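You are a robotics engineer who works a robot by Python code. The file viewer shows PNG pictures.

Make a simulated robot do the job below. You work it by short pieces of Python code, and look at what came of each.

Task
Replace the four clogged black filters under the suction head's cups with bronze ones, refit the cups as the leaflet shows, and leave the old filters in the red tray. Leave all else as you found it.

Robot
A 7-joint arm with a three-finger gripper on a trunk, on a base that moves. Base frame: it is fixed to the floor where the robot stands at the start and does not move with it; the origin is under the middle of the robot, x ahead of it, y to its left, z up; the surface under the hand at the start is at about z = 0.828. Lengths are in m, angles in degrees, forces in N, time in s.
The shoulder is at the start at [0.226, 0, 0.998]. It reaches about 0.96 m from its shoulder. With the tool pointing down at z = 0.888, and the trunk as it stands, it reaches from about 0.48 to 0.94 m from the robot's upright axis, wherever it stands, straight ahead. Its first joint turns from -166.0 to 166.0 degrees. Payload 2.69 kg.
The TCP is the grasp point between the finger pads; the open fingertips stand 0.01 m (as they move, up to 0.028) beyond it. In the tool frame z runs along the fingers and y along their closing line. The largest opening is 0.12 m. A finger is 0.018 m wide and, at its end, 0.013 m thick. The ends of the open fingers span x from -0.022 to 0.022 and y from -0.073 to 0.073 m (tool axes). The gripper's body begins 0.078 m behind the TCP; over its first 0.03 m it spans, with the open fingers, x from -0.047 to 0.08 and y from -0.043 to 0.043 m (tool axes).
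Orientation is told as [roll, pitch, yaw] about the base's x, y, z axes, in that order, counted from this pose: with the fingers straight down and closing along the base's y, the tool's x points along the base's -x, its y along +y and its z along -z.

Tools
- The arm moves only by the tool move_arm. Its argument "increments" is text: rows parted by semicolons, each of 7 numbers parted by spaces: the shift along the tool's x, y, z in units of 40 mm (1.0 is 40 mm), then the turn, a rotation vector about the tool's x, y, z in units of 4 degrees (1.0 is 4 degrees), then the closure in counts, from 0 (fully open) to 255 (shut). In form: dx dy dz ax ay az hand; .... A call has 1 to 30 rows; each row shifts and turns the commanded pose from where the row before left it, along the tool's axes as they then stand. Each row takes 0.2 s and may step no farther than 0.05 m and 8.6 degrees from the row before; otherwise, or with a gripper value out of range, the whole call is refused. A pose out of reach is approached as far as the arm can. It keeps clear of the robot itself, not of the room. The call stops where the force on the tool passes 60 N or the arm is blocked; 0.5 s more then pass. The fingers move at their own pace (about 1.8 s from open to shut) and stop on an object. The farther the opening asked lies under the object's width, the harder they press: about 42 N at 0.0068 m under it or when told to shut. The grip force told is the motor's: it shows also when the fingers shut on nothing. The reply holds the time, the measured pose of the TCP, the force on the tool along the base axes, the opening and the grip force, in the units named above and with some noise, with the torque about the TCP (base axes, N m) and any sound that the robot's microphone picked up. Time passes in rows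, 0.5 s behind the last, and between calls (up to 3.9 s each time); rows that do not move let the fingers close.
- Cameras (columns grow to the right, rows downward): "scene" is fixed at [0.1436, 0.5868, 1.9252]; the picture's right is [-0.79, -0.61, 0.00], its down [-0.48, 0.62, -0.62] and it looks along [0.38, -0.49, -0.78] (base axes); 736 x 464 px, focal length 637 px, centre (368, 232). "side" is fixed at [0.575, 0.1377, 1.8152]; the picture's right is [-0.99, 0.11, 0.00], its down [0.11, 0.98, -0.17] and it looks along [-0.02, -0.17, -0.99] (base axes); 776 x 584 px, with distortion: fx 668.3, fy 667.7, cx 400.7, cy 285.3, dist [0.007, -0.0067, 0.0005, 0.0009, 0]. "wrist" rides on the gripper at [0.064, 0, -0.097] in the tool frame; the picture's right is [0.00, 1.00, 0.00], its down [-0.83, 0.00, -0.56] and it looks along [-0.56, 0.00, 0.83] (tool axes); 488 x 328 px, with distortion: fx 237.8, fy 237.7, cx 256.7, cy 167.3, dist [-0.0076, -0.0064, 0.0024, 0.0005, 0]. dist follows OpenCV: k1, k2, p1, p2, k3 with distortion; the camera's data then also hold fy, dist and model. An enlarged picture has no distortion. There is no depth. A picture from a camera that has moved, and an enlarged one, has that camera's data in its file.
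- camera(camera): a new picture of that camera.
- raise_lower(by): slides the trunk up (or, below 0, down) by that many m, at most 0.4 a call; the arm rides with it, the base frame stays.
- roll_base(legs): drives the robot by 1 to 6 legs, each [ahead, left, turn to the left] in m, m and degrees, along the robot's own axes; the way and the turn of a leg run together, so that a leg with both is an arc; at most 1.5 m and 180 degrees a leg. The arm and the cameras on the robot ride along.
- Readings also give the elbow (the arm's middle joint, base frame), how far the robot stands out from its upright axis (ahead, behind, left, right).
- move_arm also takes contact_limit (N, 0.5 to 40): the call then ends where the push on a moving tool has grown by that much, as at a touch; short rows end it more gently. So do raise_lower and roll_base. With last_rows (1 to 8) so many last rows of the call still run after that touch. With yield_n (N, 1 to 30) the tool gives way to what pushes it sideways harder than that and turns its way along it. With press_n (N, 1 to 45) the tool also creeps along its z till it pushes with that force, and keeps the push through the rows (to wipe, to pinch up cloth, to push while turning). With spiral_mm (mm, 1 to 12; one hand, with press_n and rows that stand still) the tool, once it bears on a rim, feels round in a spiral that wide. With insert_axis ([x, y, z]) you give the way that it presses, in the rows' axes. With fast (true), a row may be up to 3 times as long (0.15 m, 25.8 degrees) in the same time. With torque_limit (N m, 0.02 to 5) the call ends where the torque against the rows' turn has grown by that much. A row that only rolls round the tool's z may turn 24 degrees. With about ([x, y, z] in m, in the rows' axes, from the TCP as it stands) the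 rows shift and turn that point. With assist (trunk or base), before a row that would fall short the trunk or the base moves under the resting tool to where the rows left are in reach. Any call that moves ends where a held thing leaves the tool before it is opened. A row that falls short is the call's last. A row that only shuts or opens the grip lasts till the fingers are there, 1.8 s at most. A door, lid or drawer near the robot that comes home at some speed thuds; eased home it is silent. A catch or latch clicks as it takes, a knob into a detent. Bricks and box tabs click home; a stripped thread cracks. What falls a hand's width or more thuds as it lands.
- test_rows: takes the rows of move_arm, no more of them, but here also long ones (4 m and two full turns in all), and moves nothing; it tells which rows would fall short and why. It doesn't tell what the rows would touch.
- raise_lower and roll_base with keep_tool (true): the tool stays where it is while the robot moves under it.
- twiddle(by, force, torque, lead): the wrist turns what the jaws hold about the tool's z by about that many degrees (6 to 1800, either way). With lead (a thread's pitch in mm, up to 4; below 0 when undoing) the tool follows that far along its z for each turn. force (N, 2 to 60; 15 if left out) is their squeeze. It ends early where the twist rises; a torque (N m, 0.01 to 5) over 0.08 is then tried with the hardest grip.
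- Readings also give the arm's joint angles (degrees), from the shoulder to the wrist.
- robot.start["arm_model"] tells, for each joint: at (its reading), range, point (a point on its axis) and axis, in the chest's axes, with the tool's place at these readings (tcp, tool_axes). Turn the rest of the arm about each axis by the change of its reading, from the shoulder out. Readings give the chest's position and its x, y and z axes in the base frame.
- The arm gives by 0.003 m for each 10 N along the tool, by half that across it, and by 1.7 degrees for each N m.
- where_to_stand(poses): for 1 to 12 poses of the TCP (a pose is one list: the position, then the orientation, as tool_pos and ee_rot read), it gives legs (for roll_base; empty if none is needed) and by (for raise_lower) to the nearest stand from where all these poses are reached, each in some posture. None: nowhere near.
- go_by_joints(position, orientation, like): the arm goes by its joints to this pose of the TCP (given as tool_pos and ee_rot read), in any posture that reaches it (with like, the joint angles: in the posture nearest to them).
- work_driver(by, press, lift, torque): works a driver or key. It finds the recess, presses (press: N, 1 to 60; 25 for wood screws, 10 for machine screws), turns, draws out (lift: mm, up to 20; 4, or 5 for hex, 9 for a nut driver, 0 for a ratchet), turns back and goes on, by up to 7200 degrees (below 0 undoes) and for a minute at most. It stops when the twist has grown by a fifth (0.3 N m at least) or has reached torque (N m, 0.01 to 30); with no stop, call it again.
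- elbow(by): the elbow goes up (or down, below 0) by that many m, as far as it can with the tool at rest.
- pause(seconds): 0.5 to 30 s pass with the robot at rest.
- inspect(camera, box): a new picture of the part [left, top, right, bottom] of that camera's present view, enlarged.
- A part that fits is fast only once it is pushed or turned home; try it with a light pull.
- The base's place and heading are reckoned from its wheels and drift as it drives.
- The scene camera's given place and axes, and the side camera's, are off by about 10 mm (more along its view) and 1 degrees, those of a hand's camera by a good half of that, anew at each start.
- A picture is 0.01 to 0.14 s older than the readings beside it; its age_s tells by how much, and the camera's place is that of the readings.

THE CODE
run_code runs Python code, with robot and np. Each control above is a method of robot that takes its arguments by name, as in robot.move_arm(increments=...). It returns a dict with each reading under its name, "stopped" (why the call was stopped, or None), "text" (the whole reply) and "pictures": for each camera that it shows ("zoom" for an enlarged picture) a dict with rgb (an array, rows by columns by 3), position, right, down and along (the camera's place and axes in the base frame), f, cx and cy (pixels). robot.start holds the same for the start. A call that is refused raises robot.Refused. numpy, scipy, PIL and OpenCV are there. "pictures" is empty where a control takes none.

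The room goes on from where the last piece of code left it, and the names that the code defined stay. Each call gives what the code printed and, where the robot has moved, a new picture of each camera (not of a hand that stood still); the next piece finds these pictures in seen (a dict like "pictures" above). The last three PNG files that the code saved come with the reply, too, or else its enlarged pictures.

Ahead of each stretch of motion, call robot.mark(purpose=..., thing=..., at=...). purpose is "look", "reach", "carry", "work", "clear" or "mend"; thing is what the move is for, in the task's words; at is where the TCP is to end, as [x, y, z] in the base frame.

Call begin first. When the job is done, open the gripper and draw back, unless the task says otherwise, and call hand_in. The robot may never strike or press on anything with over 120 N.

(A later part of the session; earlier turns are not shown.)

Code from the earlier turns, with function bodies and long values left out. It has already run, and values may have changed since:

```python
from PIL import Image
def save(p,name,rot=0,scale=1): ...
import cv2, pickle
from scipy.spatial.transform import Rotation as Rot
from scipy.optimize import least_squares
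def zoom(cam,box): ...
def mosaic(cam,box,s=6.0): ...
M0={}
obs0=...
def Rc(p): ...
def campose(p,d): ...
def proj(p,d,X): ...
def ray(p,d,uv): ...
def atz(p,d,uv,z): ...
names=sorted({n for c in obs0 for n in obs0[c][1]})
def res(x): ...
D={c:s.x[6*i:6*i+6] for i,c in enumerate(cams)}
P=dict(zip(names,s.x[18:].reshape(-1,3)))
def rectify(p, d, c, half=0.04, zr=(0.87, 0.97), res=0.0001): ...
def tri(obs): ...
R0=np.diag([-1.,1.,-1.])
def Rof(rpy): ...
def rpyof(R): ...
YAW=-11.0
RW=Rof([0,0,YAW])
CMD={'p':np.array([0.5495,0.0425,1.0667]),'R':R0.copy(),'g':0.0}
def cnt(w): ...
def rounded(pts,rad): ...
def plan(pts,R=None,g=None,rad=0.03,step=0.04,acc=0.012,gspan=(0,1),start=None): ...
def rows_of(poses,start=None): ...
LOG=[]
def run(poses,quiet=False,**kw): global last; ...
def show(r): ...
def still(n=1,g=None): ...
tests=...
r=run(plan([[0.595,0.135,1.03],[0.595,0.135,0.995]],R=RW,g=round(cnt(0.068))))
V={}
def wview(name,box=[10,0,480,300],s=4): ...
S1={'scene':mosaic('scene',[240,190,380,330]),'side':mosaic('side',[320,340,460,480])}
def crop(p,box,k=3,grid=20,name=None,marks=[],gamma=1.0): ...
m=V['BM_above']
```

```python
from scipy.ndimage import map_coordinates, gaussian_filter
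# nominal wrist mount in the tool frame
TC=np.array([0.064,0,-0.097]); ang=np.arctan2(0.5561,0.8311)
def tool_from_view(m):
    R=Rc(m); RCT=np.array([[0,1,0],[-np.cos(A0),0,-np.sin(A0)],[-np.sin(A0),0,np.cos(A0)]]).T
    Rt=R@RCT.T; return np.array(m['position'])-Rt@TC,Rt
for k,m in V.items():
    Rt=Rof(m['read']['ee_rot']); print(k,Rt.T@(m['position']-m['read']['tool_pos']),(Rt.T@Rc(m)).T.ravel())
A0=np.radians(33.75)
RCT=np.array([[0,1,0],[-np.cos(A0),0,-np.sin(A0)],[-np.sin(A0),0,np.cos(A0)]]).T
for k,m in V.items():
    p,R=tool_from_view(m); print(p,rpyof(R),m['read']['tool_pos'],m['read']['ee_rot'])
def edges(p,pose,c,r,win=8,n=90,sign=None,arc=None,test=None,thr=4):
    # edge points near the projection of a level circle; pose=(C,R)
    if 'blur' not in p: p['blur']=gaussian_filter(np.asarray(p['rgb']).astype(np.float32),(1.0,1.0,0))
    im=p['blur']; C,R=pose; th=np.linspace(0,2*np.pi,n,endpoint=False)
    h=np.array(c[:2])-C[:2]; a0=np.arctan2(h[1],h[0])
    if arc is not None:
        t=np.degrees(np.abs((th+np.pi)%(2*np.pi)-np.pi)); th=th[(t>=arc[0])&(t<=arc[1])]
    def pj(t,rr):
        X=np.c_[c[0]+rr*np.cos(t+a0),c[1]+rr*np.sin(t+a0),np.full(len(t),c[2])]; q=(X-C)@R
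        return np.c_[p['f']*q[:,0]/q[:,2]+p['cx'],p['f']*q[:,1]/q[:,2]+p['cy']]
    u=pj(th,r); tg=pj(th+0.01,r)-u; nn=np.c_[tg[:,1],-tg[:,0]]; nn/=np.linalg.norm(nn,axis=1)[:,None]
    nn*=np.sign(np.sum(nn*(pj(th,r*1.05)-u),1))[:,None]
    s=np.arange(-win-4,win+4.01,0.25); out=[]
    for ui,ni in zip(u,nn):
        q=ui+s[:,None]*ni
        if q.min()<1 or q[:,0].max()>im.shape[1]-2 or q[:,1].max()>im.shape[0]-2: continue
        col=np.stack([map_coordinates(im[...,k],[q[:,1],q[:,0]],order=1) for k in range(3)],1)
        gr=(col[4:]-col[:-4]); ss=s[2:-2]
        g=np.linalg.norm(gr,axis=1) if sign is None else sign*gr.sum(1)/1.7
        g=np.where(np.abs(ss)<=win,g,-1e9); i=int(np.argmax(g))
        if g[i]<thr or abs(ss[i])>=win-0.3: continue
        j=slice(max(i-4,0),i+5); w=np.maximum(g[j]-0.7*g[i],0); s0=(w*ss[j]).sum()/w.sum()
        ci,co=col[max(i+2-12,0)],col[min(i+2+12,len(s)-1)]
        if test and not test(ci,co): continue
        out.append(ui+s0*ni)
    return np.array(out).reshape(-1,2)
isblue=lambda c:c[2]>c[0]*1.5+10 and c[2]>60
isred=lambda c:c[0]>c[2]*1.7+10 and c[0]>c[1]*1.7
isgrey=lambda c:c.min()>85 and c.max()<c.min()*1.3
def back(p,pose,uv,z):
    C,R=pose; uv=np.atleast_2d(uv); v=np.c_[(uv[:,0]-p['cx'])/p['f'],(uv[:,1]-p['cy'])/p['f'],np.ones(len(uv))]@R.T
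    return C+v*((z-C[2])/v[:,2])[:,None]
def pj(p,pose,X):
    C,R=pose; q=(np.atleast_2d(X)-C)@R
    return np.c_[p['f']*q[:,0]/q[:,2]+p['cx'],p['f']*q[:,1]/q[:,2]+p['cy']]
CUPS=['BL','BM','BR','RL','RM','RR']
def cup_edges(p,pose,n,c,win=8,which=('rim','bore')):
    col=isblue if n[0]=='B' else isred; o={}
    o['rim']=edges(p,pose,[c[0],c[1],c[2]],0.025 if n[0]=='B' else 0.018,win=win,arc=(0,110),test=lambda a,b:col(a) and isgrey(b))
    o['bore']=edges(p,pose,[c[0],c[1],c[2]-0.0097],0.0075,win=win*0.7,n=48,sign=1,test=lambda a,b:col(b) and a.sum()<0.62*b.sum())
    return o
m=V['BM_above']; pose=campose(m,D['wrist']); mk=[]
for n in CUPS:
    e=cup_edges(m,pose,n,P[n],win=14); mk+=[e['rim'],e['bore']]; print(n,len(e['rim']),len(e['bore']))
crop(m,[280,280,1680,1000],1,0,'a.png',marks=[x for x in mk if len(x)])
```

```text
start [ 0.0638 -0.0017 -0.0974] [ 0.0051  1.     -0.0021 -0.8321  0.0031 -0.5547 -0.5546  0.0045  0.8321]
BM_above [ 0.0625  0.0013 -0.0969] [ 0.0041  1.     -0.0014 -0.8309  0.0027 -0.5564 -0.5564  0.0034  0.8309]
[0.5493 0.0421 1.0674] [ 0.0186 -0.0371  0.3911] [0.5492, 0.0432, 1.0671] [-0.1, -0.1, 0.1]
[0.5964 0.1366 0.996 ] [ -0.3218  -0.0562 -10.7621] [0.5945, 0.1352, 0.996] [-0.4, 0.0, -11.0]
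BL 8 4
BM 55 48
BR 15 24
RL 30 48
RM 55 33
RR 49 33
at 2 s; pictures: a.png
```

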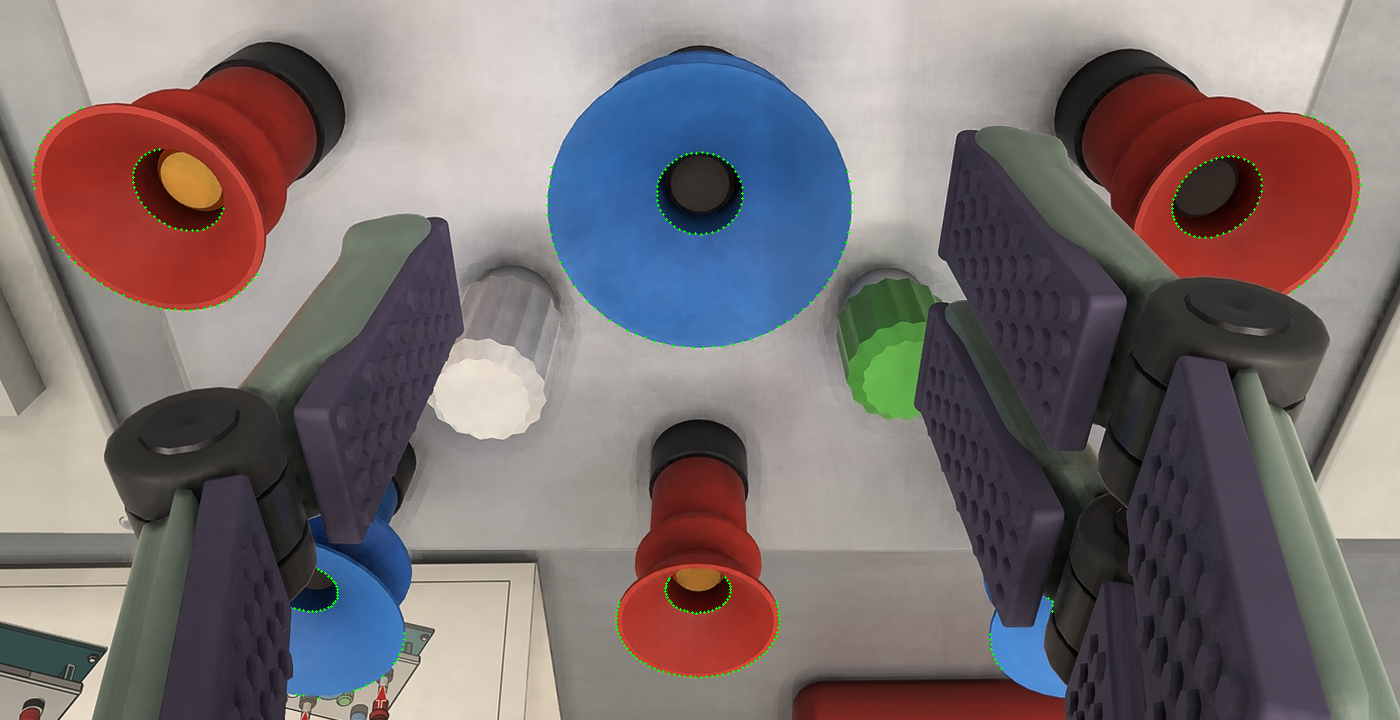

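```python
# ---- bundle adjustment store
PAR={}; SIG={}   # name -> vector ; name -> (prior, sigma)
def par(n,v,sig=None,prior=None):
    if n not in PAR: PAR[n]=np.array(v,float).ravel()
    if sig is not None: SIG[n]=(np.array(v if prior is None else prior,float).ravel(),np.array(sig,float))
s6=lambda a,b:[a]*3+[np.radians(b)]*3
par('side',D['side'],s6(0.007,0.7),np.zeros(6)); par('scene',D['scene'],s6(0.007,0.7),np.zeros(6))
par('mount',D['wrist'],s6(0.004,0.4),np.zeros(6)); par('gmount',np.zeros(6),s6(0.001,0.4))
for n in names: par('P'+n,P[n])
par('cupB',[0.025,0.0097,0.0075]); par('cupR',[0.018,0.0097,0.0075])
par('pad',[0.0087,0.0,0.0005,0.034],[0.002,0.0003,0.001,0.01])
def apply(pose,d): return pose[0]+pose[1]@d[:3],pose[1]@Rot.from_rotvec(d[3:]).as_matrix()
def diff(a,b): return np.r_[a[1].T@(b[0]-a[0]),Rot.from_matrix(a[1].T@b[1]).as_rotvec()]
def toolpose(k,Q=None):
    Q=Q or PAR; return apply((np.array(V[k]['read']['tool_pos'],float),Rof(V[k]['read']['ee_rot'])),Q['T'+k])
def mountpose(T,d): return apply((T[0]+T[1]@TC,T[1]@RCT),d)
IM={'side0':M0['side'],'scene0':M0['scene'],'scene1':S1['scene']}
def pose_of(k,Q=None):
    Q=Q or PAR
    if k in V: return mountpose(toolpose(k,Q),Q['mount'])
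    return campose(IM[k],Q[IM[k]['cam']])
img=lambda k:V[k] if k in V else IM[k]
def addview(k): par('T'+k,np.zeros(6),s6(0.0008,0.12))
for k in V: addview(k)
PTS={}; CIR={}; PADS={}
for c,k in [('side','side0'),('scene','scene0'),('wrist','start')]:
    PTS[k]={n:np.array(uv)*obs0[c][0] for n,uv in obs0[c][1].items() if n not in CUPS}
PTS['BM_above']={'W':(768,671),'N1':(92,508),'F1':(177,658),'p3':(46,304)}
PADS['BM_above']=[(726.5,498),(744,614),(609,690),(641,823),(1237,411),(1217.5,537),(1369,579),(1330,730),(1210,583),(1193,688),(1311,795),(1283,906)]
PADS['start']=[(492,546),(530,669),None,None,(1481,456),(1441,589),None,None,(1424,639),(1392,746),None,None]
par('ztBM_above',[0.025]); par('ztstart',[0.010],[0.0006])
def padpts(w,zt,pad):
    h,a,b,L=pad; o=[]
    for x0,sg in [(0,-1),(0.013,1),(-0.013,1)]:
        o+=[[x0+h,sg*(w/2+a),zt],[x0-h,sg*(w/2+a),zt],[x0+h,sg*(w/2+b),zt-L],[x0-h,sg*(w/2+b),zt-L]]
    return np.array(o)
def addcups(k,ns,win=8):
    CIR.setdefault(k,{})
    for n in ns:
        e=cup_edges(img(k),pose_of(k),n,PAR['P'+n],win=win)
        for w_ in e:
            if len(e[w_])>=12: CIR[k][(n,w_)]=e[w_]
def circ(n,w_,Q):
    c=Q['P'+n]
    if w_=='rim': return c,Q['cup'+n[0]][0]
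    if w_=='bore': t=Q['cup'+n[0]]; return c-[0,0,t[1]],t[2]
    return c,Q[w_][0]
GROUPS=[['FRs','FLs','NLs','Ls'],['BR','BL','BM'],['RM','RR','RL'],['N1','N3','F1','F2'],['p1','p2','p3','p5','p6'],['bNR','bNL'],['H1','H2']]
GSIG=s6(0.0008,0.1)
def resid(Q,detail=False):
    out=[]; det={}
    for n,(pr,sg) in SIG.items(): out.append((Q[n]-pr)/sg)
    for k in set(PTS)|set(CIR)|set(PADS):
        p=img(k); pose=pose_of(k,Q)
        if k in V:
            T=toolpose(k,Q); d=diff(mountpose(T,Q['gmount']),(np.array(p['position']),Rc(p))); out.append(d/GSIG)
        if PTS.get(k):
            ns=list(PTS[k]); e=(pj(p,pose,np.array([Q['P'+n] for n in ns]))-np.array([PTS[k][n] for n in ns])); out.append(e.ravel()/1.5); det[k,'pts']=np.sqrt((e**2).mean())
        for (n,w_),e in CIR.get(k,{}).items():
            c,r_=circ(n,w_,Q); X=back(p,pose,e,c[2]); dv=X-c; dn=np.linalg.norm(dv,axis=1)
            px=np.linalg.norm(pj(p,pose,c+dv*(r_/dn)[:,None])-e,axis=1)*np.sign(dn-r_)
            out.append(np.arcsinh(px/0.7)*0.7/1.3); det[k,n,w_]=np.median(np.abs(px))
        if k in PADS:
            X=T[0]+padpts(p['read']['width'],Q['zt'+k][0],Q['pad'])@T[1].T; ok=[i for i,u in enumerate(PADS[k]) if u is not None]
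            e=pj(p,pose,X[ok])-np.array([PADS[k][i] for i in ok]); out.append(e.ravel()/2.0); det[k,'pad']=np.sqrt((e**2).mean())
    for grp in GROUPS:
        zz=np.array([Q['P'+g][2] for g in grp]); out.append((zz-zz.mean())/0.0002)
    return det if detail else np.concatenate(out)
def solve(free=None,verbose=True):
    keys=list(PAR) if free is None else free; sz=np.cumsum([0]+[len(PAR[k]) for k in keys])
    def un(x):
        Q=dict(PAR); Q.update({k:x[sz[i]:sz[i+1]] for i,k in enumerate(keys)}); return Q
    s=least_squares(lambda x:resid(un(x)),np.concatenate([PAR[k] for k in keys]),x_scale=0.001,diff_step=None,method='lm',max_nfev=20*sz[-1],xtol=1e-7,ftol=1e-6)
    PAR.update(un(s.x)); cov=np.linalg.pinv(s.jac.T@s.jac); global SD; SD={k:np.sqrt(np.diag(cov))[sz[i]:sz[i+1]] for i,k in enumerate(keys)}
    if verbose: print('cost',s.cost,'n',len(s.fun))
import time; t0=time.time()
addcups('side0',CUPS); addcups('scene0',['BL','BM','RL','RM']); addcups('scene1',['BM','RR']); addcups('start',['BM','BR','RM','RR']); addcups('BM_above',['BM','RL','RM','RR'],14)
solve(); print(time.time()-t0)
def rep(keys):
    for k in keys:
        v=PAR[k]; print(k,np.round(v[:3]*1000,2),np.round(np.degrees(v[3:]),2) if len(v)==6 else v[3:],'sd',np.round(SD.get(k,np.zeros(3))[:3]*1000,2))
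rep(['side','scene','mount','gmount','Tstart','TBM_above','cupB','cupR','pad','ztBM_above','ztstart']+['P'+n for n in CUPS+['N1','N3','F1','F2']])
print({k:round(v,2) for k,v in resid(PAR,True).items()})
T=toolpose('BM_above'); print(T[0],rpyof(T[1]),'cup in tool',T[1].T@(PAR['PBM']-T[0])*1000)
```

```text
cost 70.99639854094316 n 2026
23.62460994720459
side [-1.75  4.53 -1.59] [-0.27 -0.38  0.42] sd [2.11 1.49 2.93]
scene [ 3.7  -4.45  4.87] [-0.08 -0.05 -0.61] sd [1.97 1.8  4.2 ]
mount [-0.21  1.37  0.16] [ 0.09  0.81 -0.24] sd [0.23 0.42 0.66]
gmount [-0.07  0.47  0.22] [-0.03  0.18 -0.19] sd [0.63 0.63 0.62]
Tstart [ 0.35 -1.   -0.02] [-0.09  0.1   0.04] sd [0.53 0.56 0.52]
TBM_above [-0.53  1.01 -0.04] [-0.01 -0.04 -0.05] sd [0.52 0.56 0.54]
cupB [25.09 10.06  7.48] [] sd [0.11 0.1  0.04]
cupR [18.06 10.04  7.48] [] sd [0.08 0.08 0.04]
pad [8.95 0.15 1.82] [0.0458] sd [0.08 0.19 0.17]
ztBM_above [25.09] [] sd [0.68]
ztstart [10.01] [] sd [0.59]
PBL [708.02 207.11 946.65] [] sd [1.03 0.74 1.22]
PBM [596.17 136.22 946.72] [] sd [0.68 0.55 1.21]
PBR [674.11  29.16 946.68] [] sd [0.91 0.63 1.22]
PRL [613.15 225.18 946.67] [] sd [0.76 0.75 1.21]
PRM [691.04 118.14 946.65] [] sd [0.96 0.58 1.21]
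PRR [579.2   47.27 946.7 ] [] sd [0.66 0.56 1.21]
PN1 [ 597.25 -115.43  848.02] [] sd [0.89 1.14 1.66]
PN3 [ 576.43 -224.85  848.02] [] sd [0.99 1.57 1.66]
PF1 [ 646.86 -124.9   847.94] [] sd [1.02 1.18 1.66]
PF2 [ 636.43 -179.55  847.97] [] sd [1.07 1.4  1.66]
{('start', 'pts'): np.float64(0.89), ('start', 'BM', 'rim'): np.float64(0.12), ('start', 'BM', 'bore'): np.float64(0.07), ('start', 'BR', 'rim'): np.float64(0.11), ('start', 'BR', 'bore'): np.float64(0.05), ('start', 'RM', 'rim'): np.float64(0.12), ('start', 'RM', 'bore'): np.float64(0.07), ('start', 'RR', 'rim'): np.float64(0.08), ('start', 'RR', 'bore'): np.float64(0.05), ('start', 'pad'): np.float64(1.13), ('side0', 'pts'): np.float64(0.75), ('side0', 'BL', 'rim'): np.float64(0.12), ('side0', 'BL', 'bore'): np.float64(0.07), ('side0', 'BM', 'rim'): np.float64(0.12), ('side0', 'BM', 'bore'): np.float64(0.08), ('side0', 'BR', 'rim'): np.float64(0.11), ('side0', 'BR', 'bore'): np.float64(0.06), ('side0', 'RL', 'rim'): np.float64(0.07), ('side0', 'RL', 'bore'): np.float64(0.07), ('side0', 'RM', 'rim'): np.float64(0.09), ('side0', 'RM', 'bore'): np.float64(0.07), ('side0', 'RR', 'rim'): np.float64(0.1), ('side0', 'RR', 'bore'): np.float64(0.12), ('scene1', 'BM', 'rim'): np.float64(0.14), ('scene1', 'BM', 'bore'): np.float64(0.1), ('scene1', 'RR', 'rim'): np.float64(0.1), ('scene1', 'RR', 'bore'): np.float64(0.1), ('BM_above', 'pts'): np.float64(1.46), ('BM_above', 'BM', 'rim'): np.float64(0.14), ('BM_above', 'BM', 'bore'): np.float64(0.1), ('BM_above', 'RL', 'rim'): np.float64(0.08), ('BM_above', 'RL', 'bore'): np.float64(0.06), ('BM_above', 'RM', 'rim'): np.float64(0.07), ('BM_above', 'RM', 'bore'): np.float64(0.08), ('BM_above', 'RR', 'rim'): np.float64(0.09), ('BM_above', 'RR', 'bore'): np.float64(0.11), ('BM_above',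 'pad'): np.float64(1.58), ('scene0', 'pts'): np.float64(1.09), ('scene0', 'BL', 'rim'): np.float64(0.1), ('scene0', 'BL', 'bore'): np.float64(0.1), ('scene0', 'BM', 'rim'): np.float64(0.12), ('scene0', 'BM', 'bore'): np.float64(0.07), ('scene0', 'RL', 'rim'): np.float64(0.1), ('scene0', 'RL', 'bore'): np.float64(0.07), ('scene0', 'RM', 'rim'): np.float64(0.13), ('scene0', 'RM', 'bore'): np.float64(0.17)}
[0.5952 0.1361 0.996 ] [ -0.3889  -0.0399 -10.9538] cup in tool [-0.8805  0.636  49.309 ]
at 2 s; pictures: none, as the robot has not moved
```

```python
def resid_view(k,Q):
    out=[]; p=img(k); pose=pose_of(k,Q); T=toolpose(k,Q)
    out.append(Q['T'+k]/SIG['T'+k][1]); out.append(diff(mountpose(T,Q['gmount']),(np.array(p['position']),Rc(p)))/GSIG)
    if PTS.get(k):
        ns=list(PTS[k]); out.append(((pj(p,pose,np.array([Q['P'+n] for n in ns]))-np.array([PTS[k][n] for n in ns]))/1.5).ravel())
    for (n,w_),e in CIR.get(k,{}).items():
        c,r_=circ(n,w_,Q); X=back(p,pose,e,c[2]); dv=X-c; dn=np.linalg.norm(dv,axis=1)
        px=np.linalg.norm(pj(p,pose,c+dv*(r_/dn)[:,None])-e,axis=1)*np.sign(dn-r_); out.append(np.arcsinh(px/0.7)*0.7/0.6)
    return np.concatenate(out)
def locate(k):
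    def f(x):
        Q=dict(PAR); Q['T'+k]=x; return resid_view(k,Q)
    s=least_squares(f,PAR['T'+k],x_scale=0.001); PAR['T'+k]=s.x; T=toolpose(k)
    g=tool_given(k)
    print(k,'true',np.round(T[0]*1000,2),np.round(rpyof(T[1]),2),'| true-cmd',np.round((T[0]-V[k]['cmd']['p'])*1000,2),'read-true',np.round((V[k]['read']['tool_pos']-T[0])*1000,2),'given-true',np.round((g[0]-T[0])*1000,2),'cost %.1f/%d'%(s.cost,len(s.fun)))
    return T
def tool_given(k):
    m=V[k]; Rm=RCT@Rot.from_rotvec(PAR['gmount'][3:]).as_matrix(); Rt=Rc(m)@Rm.T
    return np.array(m['position'])-Rt@(TC+RCT@PAR['gmount'][:3]),Rt
def look(k,cups=[],win=14):
    m=wview(k); addview(k)
    if cups:
        addcups(k,cups,win); 
        def f(x):
            Q=dict(PAR); Q['T'+k]=x; return resid_view(k,Q)
        PAR['T'+k]=least_squares(f,PAR['T'+k],x_scale=0.001).x
        CIR[k]={}; addcups(k,cups,4)
    return locate(k)
T=toolpose('BM_above'); OFF=T[0]-CMD['p']
tgt=PAR['PBM']+[0,0,0.005]-OFF
robot.mark(purpose='reach',thing='near middle blue cup',at=list(map(float,tgt)))
r=run(plan([tgt],acc=0.008))
T=look('BM_at',['BM','RL','RM','RR']); print('cup in tool',T[1].T@(PAR['PBM']-T[0])*1000); save(V['BM_at'],'a.png',0,0.7)
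```

```text
t 2.8 pos [0.5942, 0.1348, 0.9527] d(mm) [-1.8 -0.3  2. ] rot [-0.3, -0.1, -11.0] F [0.6, 0.7, 0.1] T [-0.01, 0.04, 0.0] w 0.0685 gf 0.2 stop None
    joints allow a turn about the tool's z of: [270.0, -80.0]
BM_at true [594.75 135.56 951.15] [ -0.29  -0.12 -10.95] | true-cmd [-1.21  0.43  0.46] read-true [-0.55 -0.76  1.55] given-true [-0.21 -0.94  0.29] cost 36.7/343
cup in tool [-1.266   0.9412  4.4319]
at 3 s; pictures: scene, wrist, side, a.png
```

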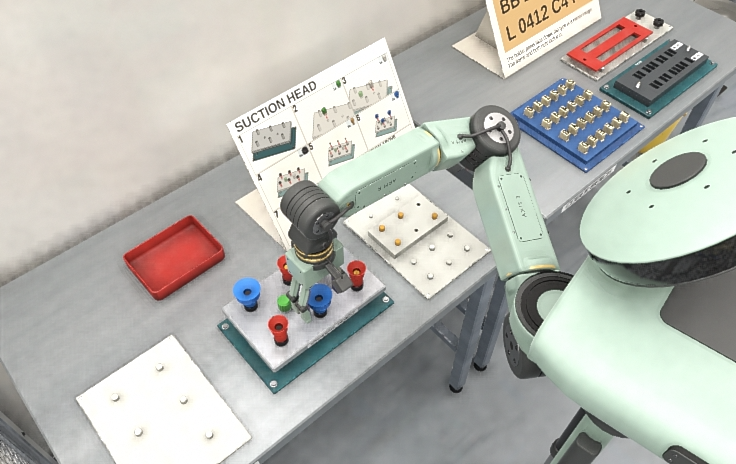

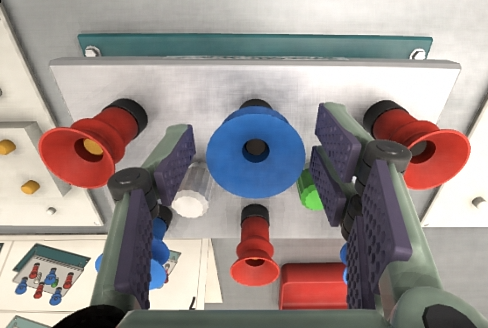

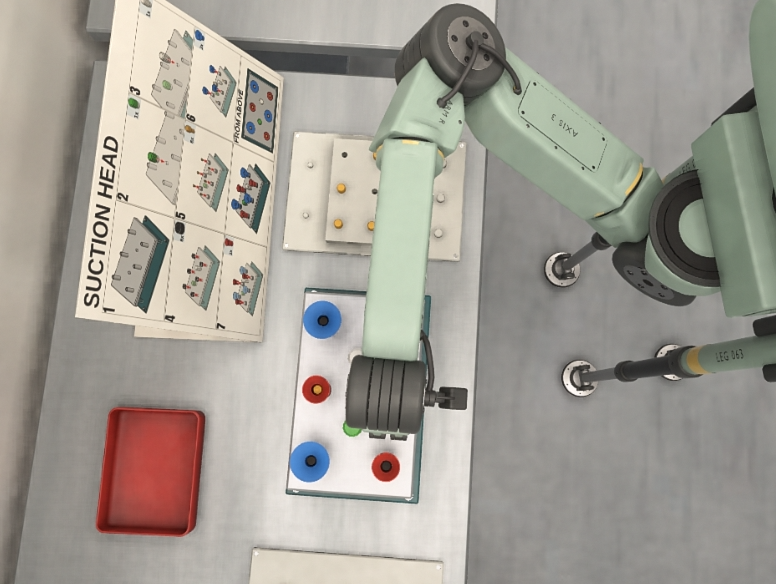

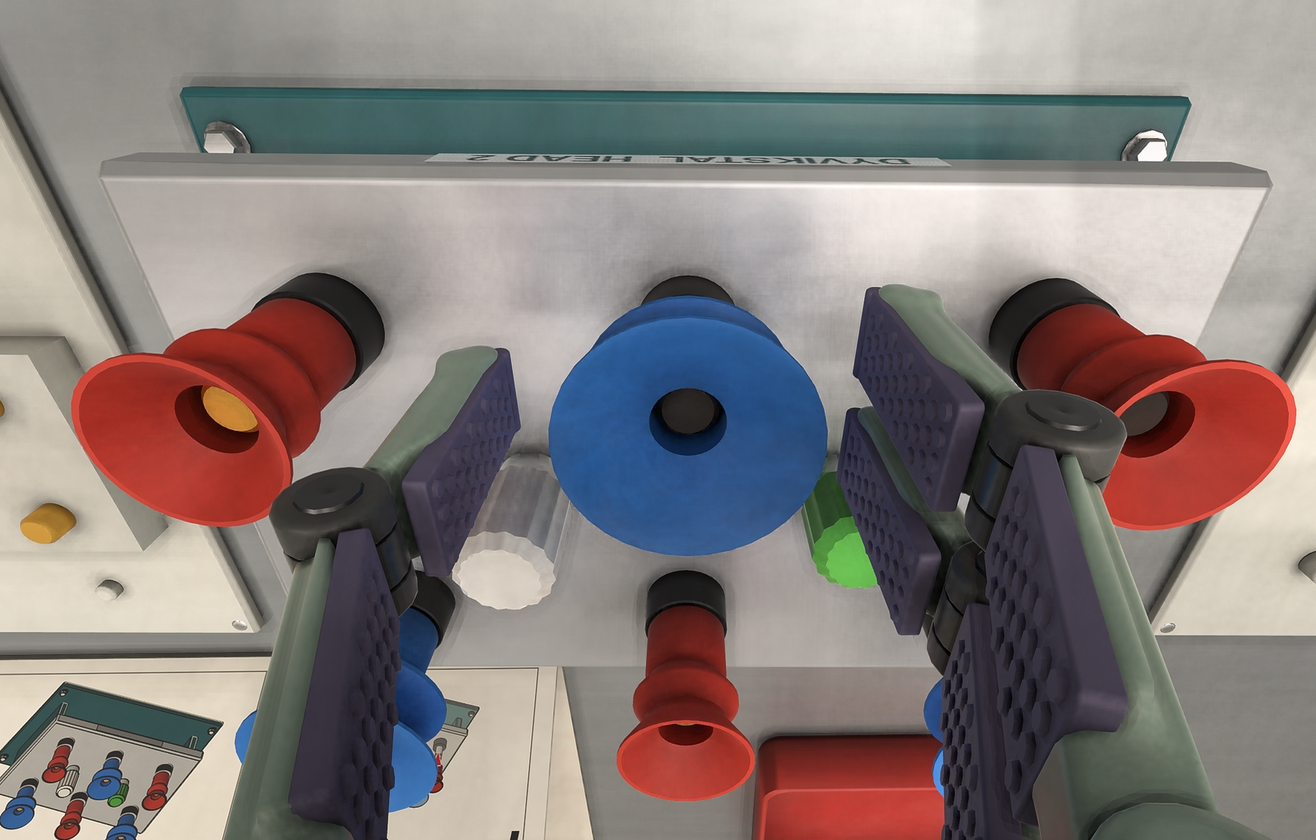

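```python
SPX=0.6
def blocks(only=None):
    B=[]
    if only is None:
        for n,(pr,sg) in SIG.items(): B.append(([n],lambda Q,n=n,pr=pr,sg=sg:(Q[n]-pr)/sg,('prior',n)))
        for grp in GROUPS:
            def f(Q,grp=grp):
                zz=np.array([Q['P'+g][2] for g in grp]); return (zz-zz.mean())/0.0002
            B.append((['P'+g for g in grp],f,('grp',grp[0])))
        B+=EXTRA
    for k in (only or (set(PTS)|set(CIR)|set(PADS)|set(V))):
        p=img(k); dep=['T'+k,'mount'] if k in V else [p['cam']]
        if k in V:
            if only: B.append((['T'+k],lambda Q,k=k:Q['T'+k]/SIG['T'+k][1],('prior',k)))
            B.append((['T'+k,'gmount'],lambda Q,k=k,p=p,G=(np.array(p['position']),Rc(p)):diff(mountpose(toolpose(k,Q),Q['gmount']),G)/GSIG,(k,'given')))
        for n,uv in PTS.get(k,{}).items():
            B.append((dep+['P'+n],lambda Q,k=k,p=p,n=n,uv=np.array(uv):(pj(p,pose_of(k,Q),Q['P'+n])[0]-uv)/1.5,(k,n)))
        for (n,w_),e in CIR.get(k,{}).items():
            def f(Q,k=k,p=p,n=n,w_=w_,e=e):
                pose=pose_of(k,Q); c,r_=circ(n,w_,Q); X=back(p,pose,e,c[2]); dv=X-c; dn=np.linalg.norm(dv,axis=1)
                px=np.linalg.norm(pj(p,pose,c+dv*(r_/dn)[:,None])-e,axis=1)*np.sign(dn-r_); return np.arcsinh(px/0.5)*0.5/SPX
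            B.append((dep+['P'+n,'cup'+n[0] if w_ in('rim','bore') else w_],f,(k,n,w_)))
        if k in PADS and not only:
            def f(Q,k=k,p=p):
                T=toolpose(k,Q); X=T[0]+padpts(p['read']['width'],Q['zt'+k][0],Q['pad'])@T[1].T; ok=[i for i,u in enumerate(PADS[k]) if u is not None]
                return (pj(p,pose_of(k,Q),X[ok])-np.array([PADS[k][i] for i in ok])).ravel()/2.0
            B.append((dep+['zt'+k,'pad'],f,(k,'pad')))
    return B
EXTRA=[]
def solve(free=None,only=None,it=6,verbose=True):
    keys=list(PAR) if free is None else free; sz=np.cumsum([0]+[len(PAR[k]) for k in keys]); ix={k:sz[i] for i,k in enumerate(keys)}
    B=[b for b in blocks(only) if any(d in ix for d in b[0])]; N=sz[-1]
    for _ in range(it):
        H=np.eye(N)*1e-2; g=np.zeros(N); cost=0; cnt_=0
        for dep,f,_n in B:
            r0=f(PAR); cols=[]; J=[]
            for d in dep:
                if d not in ix: continue
                for j in range(len(PAR[d])):
                    old=PAR[d]; v=old.copy(); v[j]+=1e-6; PAR[d]=v; J.append((f(PAR)-r0)/1e-6); PAR[d]=old; cols.append(ix[d]+j)
            J=np.array(J).T; H[np.ix_(cols,cols)]+=J.T@J; g[cols]+=J.T@r0; cost+=r0@r0/2; cnt_+=len(r0)
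        dx=-np.linalg.solve(H,g)
        if _<2 and cost/cnt_>1: dx*=0.5
        for k in keys: PAR[k]=PAR[k]+dx[ix[k]:ix[k]+len(PAR[k])]
        if np.abs(dx).max()<1e-5: break
    sd=np.sqrt(np.diag(np.linalg.inv(H))); SD.update({k:sd[ix[k]:ix[k]+len(PAR[k])] for k in keys})
    if verbose: print('cost %.1f n %d step %.3f'%(cost,cnt_,np.abs(dx).max()*1000))
def worst(n=6): 
    L=[(round(float(np.sqrt(np.mean(f(PAR)**2))),2),nm) for _,f,nm in blocks()]; print(sorted(L,key=lambda x:-x[0])[:n])
def views():
    for k in V:
        T=toolpose(k); g=tool_given(k); c=V[k].get('cmd',{'p':T[0]})['p']
        print('%-10s'%k,np.round(T[0]*1000,1),np.round(rpyof(T[1]),2),'t-cmd',np.round((T[0]-c)*1000,2),'read-t',np.round((V[k]['read']['tool_pos']-T[0])*1000,2),'giv-t',np.round((g[0]-T[0])*1000,2),np.round(rpyof(g[1])-rpyof(T[1]),2))
par('cupB',PAR['cupB'],[0.00005,0.001,0.00005],[0.025,0.01,0.0075]); par('cupR',PAR['cupR'],[0.00005,0.001,0.00005],[0.018,0.01,0.0075])
t0=time.time(); solve(); print(time.time()-t0); worst(); views()
rep(['mount','gmount','cupB','cupR','pad','ztBM_above','ztstart']+['P'+n for n in CUPS])
T=toolpose('BM_at'); print('cup in tool',T[1].T@(PAR['PBM']-T[0])*1000)
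AM=robot.start['arm_model']
def fk(q,chest=np.array([0.1264,-0.0006,0.9976])):
    p=np.array(AM['tcp'],float); R=np.array(AM['tool_axes'],float).T
    for j in range(6,-1,-1):
        a=np.array(AM['axis'][j]); a=a/np.linalg.norm(a); Rj=Rot.from_rotvec(a*np.radians(q[j]-AM['at'][j])).as_matrix(); o=np.array(AM['point'][j]); p=o+Rj@(p-o); R=Rj@R
    return p+chest,R
for k in V:
    p,R=fk(V[k]['read']['joint angles'],np.array(V[k]['read']['chest position'])); print(k,'fk-t',(p-toolpose(k)[0])*1000,rpyof(R),V[k]['read']['chest position'])
```

```text
cost 170.4 n 2375 step 0.001
1.5509543418884277
[(1.58, ('scene0', 'N1')), (1.58, ('BM_above', 'F1')), (1.54, ('scene0', 'N3')), (1.41, ('scene0', 'NLs')), (1.22, ('side0', 'G')), (1.17, ('side0', 'BM', 'bore'))]
start      [ 548.8   43.  1067.4] [-0.01  0.    0.04] t-cmd [0. 0. 0.] read-t [ 0.39  0.24 -0.32] giv-t [-0.24 -0.53  0.2 ] [-0.01 -0.02  0.08]
BM_above   [595.1 136.5 996.5] [ -0.37  -0.05 -10.98] t-cmd [0.05 1.49 1.48] read-t [-0.55 -1.29 -0.48] giv-t [ 0.7   0.6  -0.34] [ 0.01  0.   -0.06]
BM_at      [594.6 136.  951.7] [ -0.28  -0.13 -10.96] t-cmd [-1.4   0.83  1.02] read-t [-0.36 -1.15  0.99] giv-t [-0.03 -0.66  0.01] [0.   0.01 0.  ]
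mount [-0.11  1.7  -0.15] [ 0.14  0.77 -0.23] sd [0.2  0.38 0.65]
gmount [-0.74  0.44  0.53] [-0.02  0.19 -0.21] sd [0.55 0.55 0.55]
cupB [25.02 10.03  7.47] [] sd [0.04 0.04 0.01]
cupR [18.01 10.02  7.47] [] sd [0.03 0.02 0.01]
pad [8.94 0.15 1.81] [0.0458] sd [0.08 0.19 0.17]
ztBM_above [24.69] [] sd [0.67]
ztstart [9.64] [] sd [0.58]
PBL [707.42 207.27 947.85] [] sd [0.58 0.49 0.85]
PBM [595.84 136.67 947.92] [] sd [0.5  0.42 0.84]
PBR [673.47  29.84 947.88] [] sd [0.56 0.46 0.85]
PRL [612.83 225.38 947.87] [] sd [0.54 0.45 0.85]
PRM [690.44 118.55 947.81] [] sd [0.55 0.46 0.85]
PRR [578.85  47.97 947.93] [] sd [0.51 0.43 0.85]
cup in tool [-1.1132  0.9602  3.7919]
start fk-t [ 0.8554 -0.9059 -1.3092] [0.0195 0.0472 0.0211] [0.1264, -0.0006, 0.9976]
BM_above fk-t [ 0.7183 -0.9503 -0.7739] [ -0.3343  -0.0291 -10.9434] [0.1264, -0.0006, 0.9977]
BM_at fk-t [ 0.9532 -1.0003 -0.6202] [ -0.1912  -0.066  -11.0325] [0.1264, -0.0006, 0.9977]
at 3 s; pictures: none, as the robot has not moved
```

```python
FKOFF=np.array([0.84,-0.95,-0.9])/1000
def here(r=None):
    r=r or last; p,R=fk(r['joint angles'],np.array(r['chest position'])); return p-FKOFF,R
T=toolpose('BM_at'); d=PAR['PBM']-T[0]; d[2]=0
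robot.mark(purpose='reach',thing='near middle blue cup',at=list(map(float,CMD['p']+d)))
q=CMD['p']+d
r=run([(q,RW,CMD['g']),(q,RW,round(cnt(0.043))),(q,RW,round(cnt(0.043))),(q,RW,round(cnt(0.043)))])
print(here()[0]*1000)
T=look('BM_grip',['RL','RM','RR']); print('cup in tool',T[1].T@(PAR['PBM']-T[0])*1000); save(V['BM_grip'],'a.png',0,0.7)
```

```text
t 4.3 pos [0.5956, 0.135, 0.9521] d(mm) [-1.6 -0.8  1.4] rot [-0.3, -0.1, -11.1] F [-0.5, 0.1, 0.4] T [0.0, 0.03, -0.03] w 0.0476 gf 23.9 stop None
    mean force: [0.3, 0.46, 0.29] | joints allow a turn about the tool's z of: [270.0, -80.0]
[595.5086 135.7713 952.2767]
BM_grip true [595.96 136.07 951.95] [ -0.29  -0.12 -11.12] | true-cmd [-1.28  0.24  1.27] read-true [-0.36 -1.07  0.15] given-true [-0.28 -0.56 -0.16] cost 27.7/277
cup in tool [0.2434 0.5794 4.0346]
at 4 s; pictures: scene, wrist, side, a.png
```

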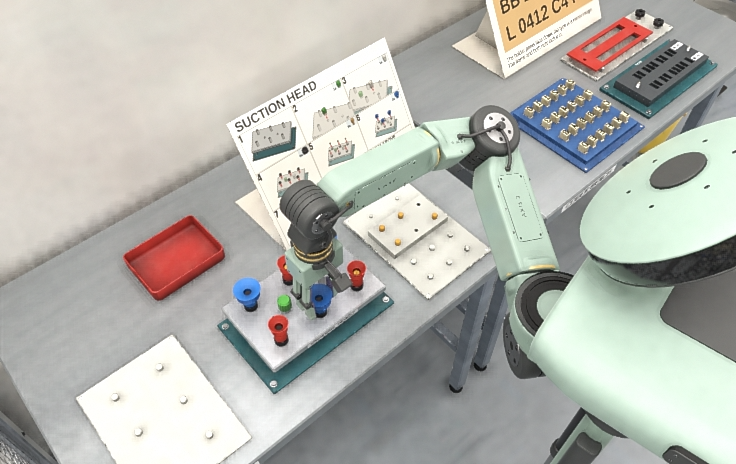

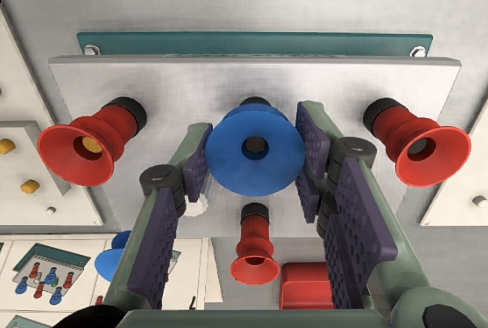

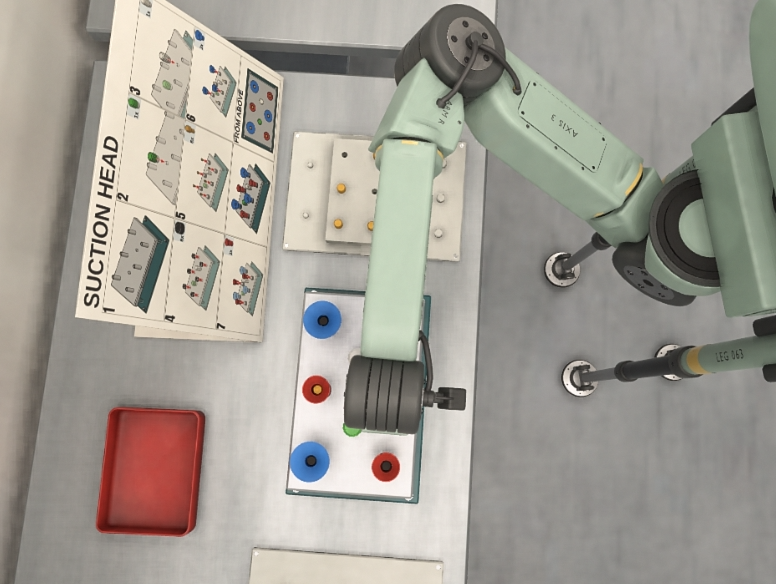

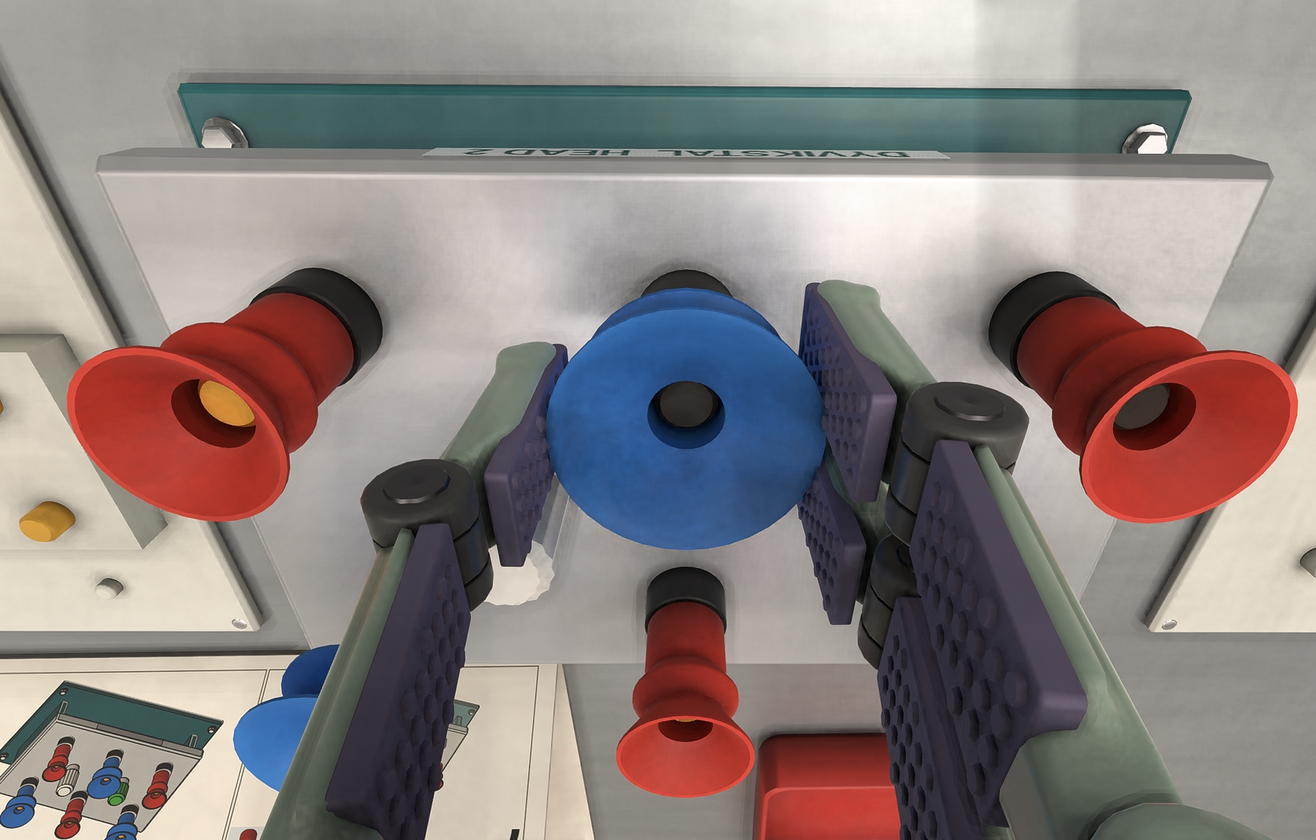

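```python
robot.mark(purpose='work',thing='pull the near middle blue cup off its stem',at=list(map(float,CMD['p']+[0,0,0.04])))
g=round(cnt(0.039)); p0=CMD['p'].copy()
poses=[(p0,RW,g)]+[(p0+[0,0,z/1000],RW,g) for z in [2,5,9,14,19,24,29,34,39]]
r=run(poses,contact_limit=32)
print(here()[0]*1000)
T=look('BM_up',['RL','RM','RR']); save(V['BM_up'],'a.png',0,0.7); save(zoom('scene',[260,230,380,340]),'b.png',0,1.5)
```

```text
t 6.8 pos [0.5971, 0.1364, 0.9884] d(mm) [-0.1  0.6 -1.3] rot [-0.2, -0.1, -11.1] F [-0.3, 0.0, 0.0] T [0.01, -0.01, 0.01] w 0.0476 gf 40.8 stop None
    joints allow a turn about the tool's z of: [270.0, -80.0] | heard: pop
[596.7185 136.8759 990.1115]
BM_up true [596.91 137.3  989.76] [ -0.25  -0.12 -11.09] | true-cmd [-0.32  1.47  0.07] read-true [ 0.19 -0.9  -1.36] given-true [-0.75  0.01 -0.64] cost 18.5/274
at 7 s; pictures: scene, wrist, side, a.png, b.png
```

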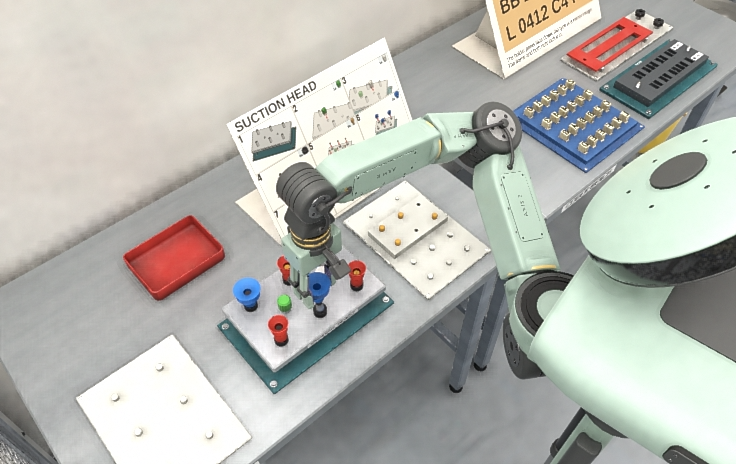

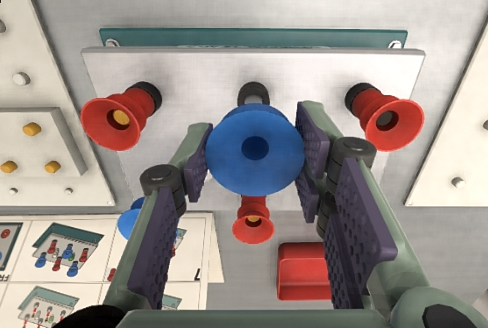

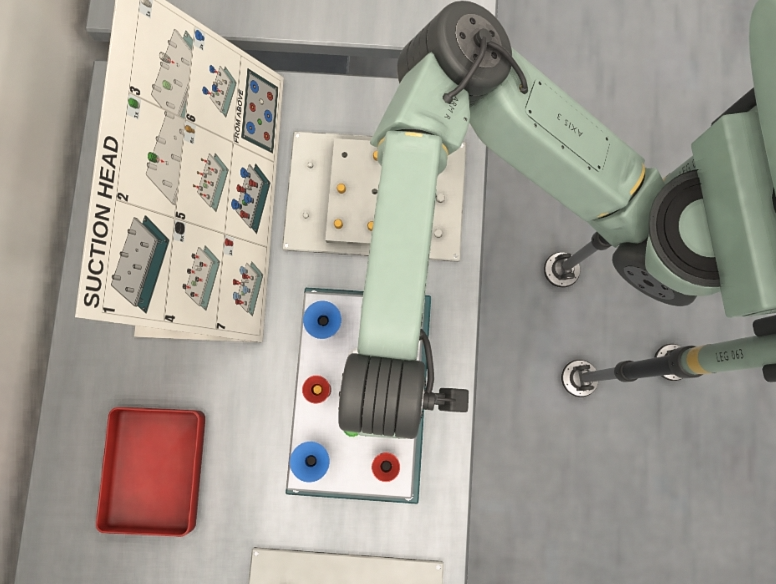

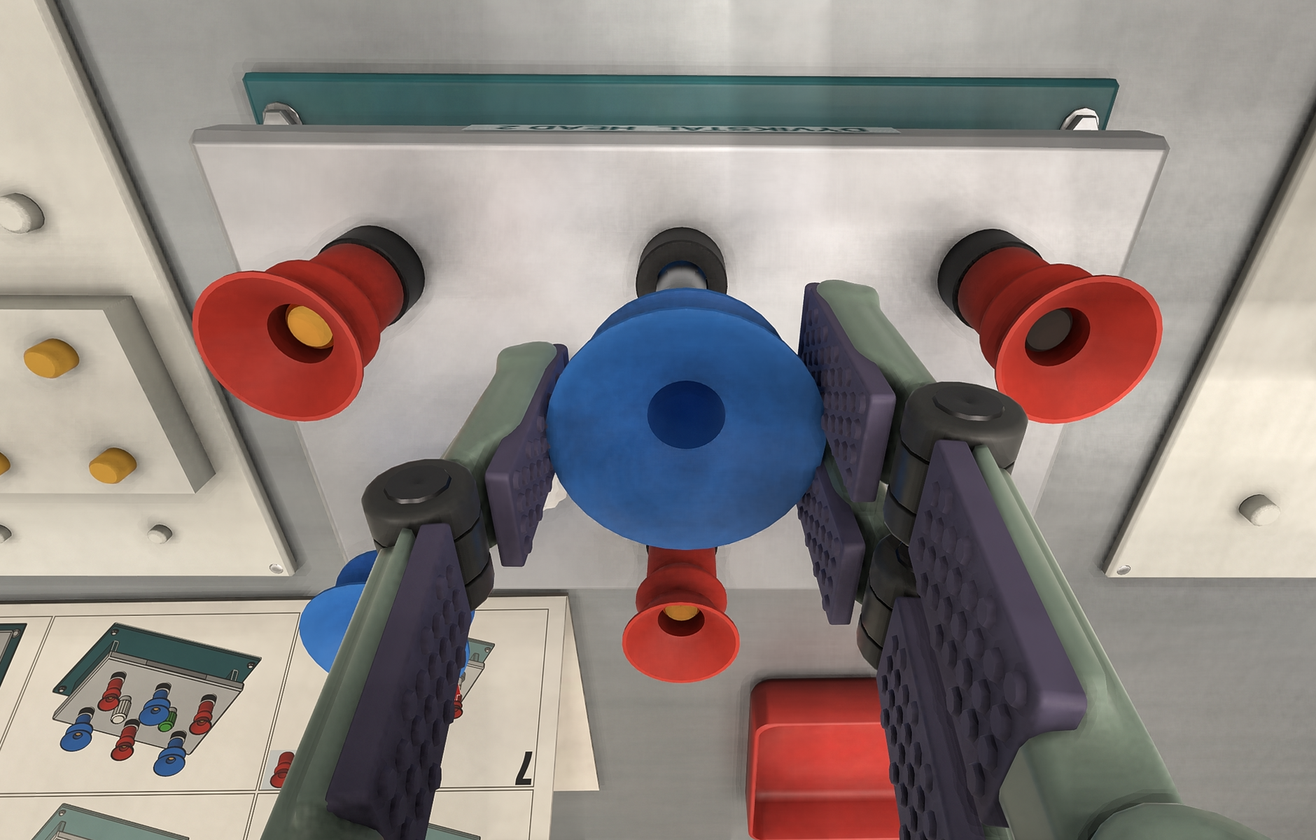

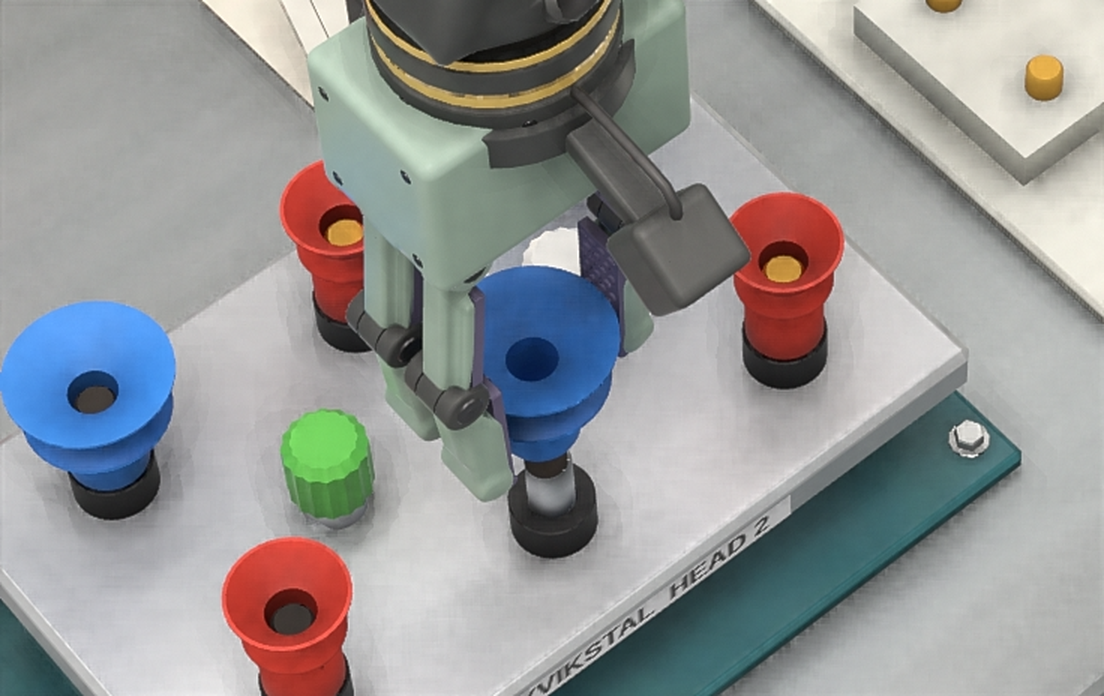

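```python
def topview(k,c,z,half=0.015,res=0.00006,circles=[],gamma=1.0,contrast=True):
    p=img(k); pose=pose_of(k); s=np.arange(-half,half,res); A,B=np.meshgrid(s,s)
    X=np.stack([c[0]-B,c[1]-A,np.full_like(A,z)],-1)   # up = +x, left = +y
    uv=pj(p,pose,X.reshape(-1,3)).reshape(*A.shape,2).astype(np.float32)
    im=cv2.remap(np.asarray(p['rgb']),uv[...,0],uv[...,1],cv2.INTER_CUBIC).astype(np.float32)
    if contrast: lo,hi=np.percentile(im,0.5),np.percentile(im,99.8); im=np.clip((im-lo)/(hi-lo),0,1)*255
    im=np.ascontiguousarray((255*(im/255)**gamma).astype(np.uint8))
    for cc,r_ in circles:
        t=np.linspace(0,2*np.pi,48,endpoint=False); Y=np.c_[cc[0]+r_*np.cos(t),cc[1]+r_*np.sin(t),np.full(48,cc[2])]
        Y=pose[0]+(Y-pose[0])*((z-pose[0][2])/(cc[2]-pose[0][2]))
        for y in Y: cv2.circle(im,(int(round((c[1]-y[1]+half)/res)),int(round((c[0]-y[0]+half)/res))),1,(0,255,0),-1)
    n=len(s)//2
    for i in range(-int(half*1000),int(half*1000)+1):
        d=int(round(i*0.001/res)); L=6 if i%5==0 else 2
        cv2.line(im,(n+d,n-L),(n+d,n+L),(255,0,0),1); cv2.line(im,(n-L,n+d),(n+L,n+d),(255,0,0),1)
    cv2.putText(im,k,(4,16),0,0.55,(255,0,255),1)
    return im
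def sheet(ims,name,cols=3):
    while len(ims)%cols: ims=ims+[np.zeros_like(ims[0])]
    Image.fromarray(np.vstack([np.hstack(ims[i:i+cols]) for i in range(0,len(ims),cols)])).save(name)
def tri2(obs):
    A=np.zeros((3,3)); b=np.zeros(3)
    for k,uv in obs:
        pose=pose_of(k); v=back(img(k),pose,uv,0)[0]-pose[0]; v/=np.linalg.norm(v); Mx=np.eye(3)-np.outer(v,v); A+=Mx; b+=Mx@pose[0]
    X=np.linalg.solve(A,b); return X,[np.round(pj(img(k),pose_of(k),X)[0]-uv,1) for k,uv in obs]
q1,e=tri2([('scene0',np.array([322,671])/0.6),('BM_above',np.array([1795,727])),('BM_up',np.array([1264,513])/0.7)]); print(q1,e)
QP={n:back(IM['scene0'],pose_of('scene0'),np.array(uv)/0.6,q1[2])[0] for n,uv in {'q1':(322,671),'q2':(408.5,788),'q3':(500.5,913.5),'q4':(162.5,779),'q5':(245.5,904)}.items()}; print(QP); print(PAR['PLs'])
sheet([topview(k,q1,q1[2]) for k in ['scene0','BM_above','BM_up']]+[topview('scene0',QP[n],q1[2]) for n in ['q2','q3','q5']],'a.png')
```

```text
[0.7785 0.3871 0.8341] [array([0.6, 1.2]), array([-0.9,  1.1]), array([0.7, 0.1])]
{'q1': array([0.7789, 0.3869, 0.8341]), 'q2': array([0.6955, 0.4028, 0.8341]), 'q3': array([0.6122, 0.419 , 0.8341]), 'q4': array([0.796 , 0.4754, 0.8341]), 'q5': array([0.7127, 0.4916, 0.8341])}
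[0.5607 0.3802 0.826 ]
at 7 s; pictures: a.png
```

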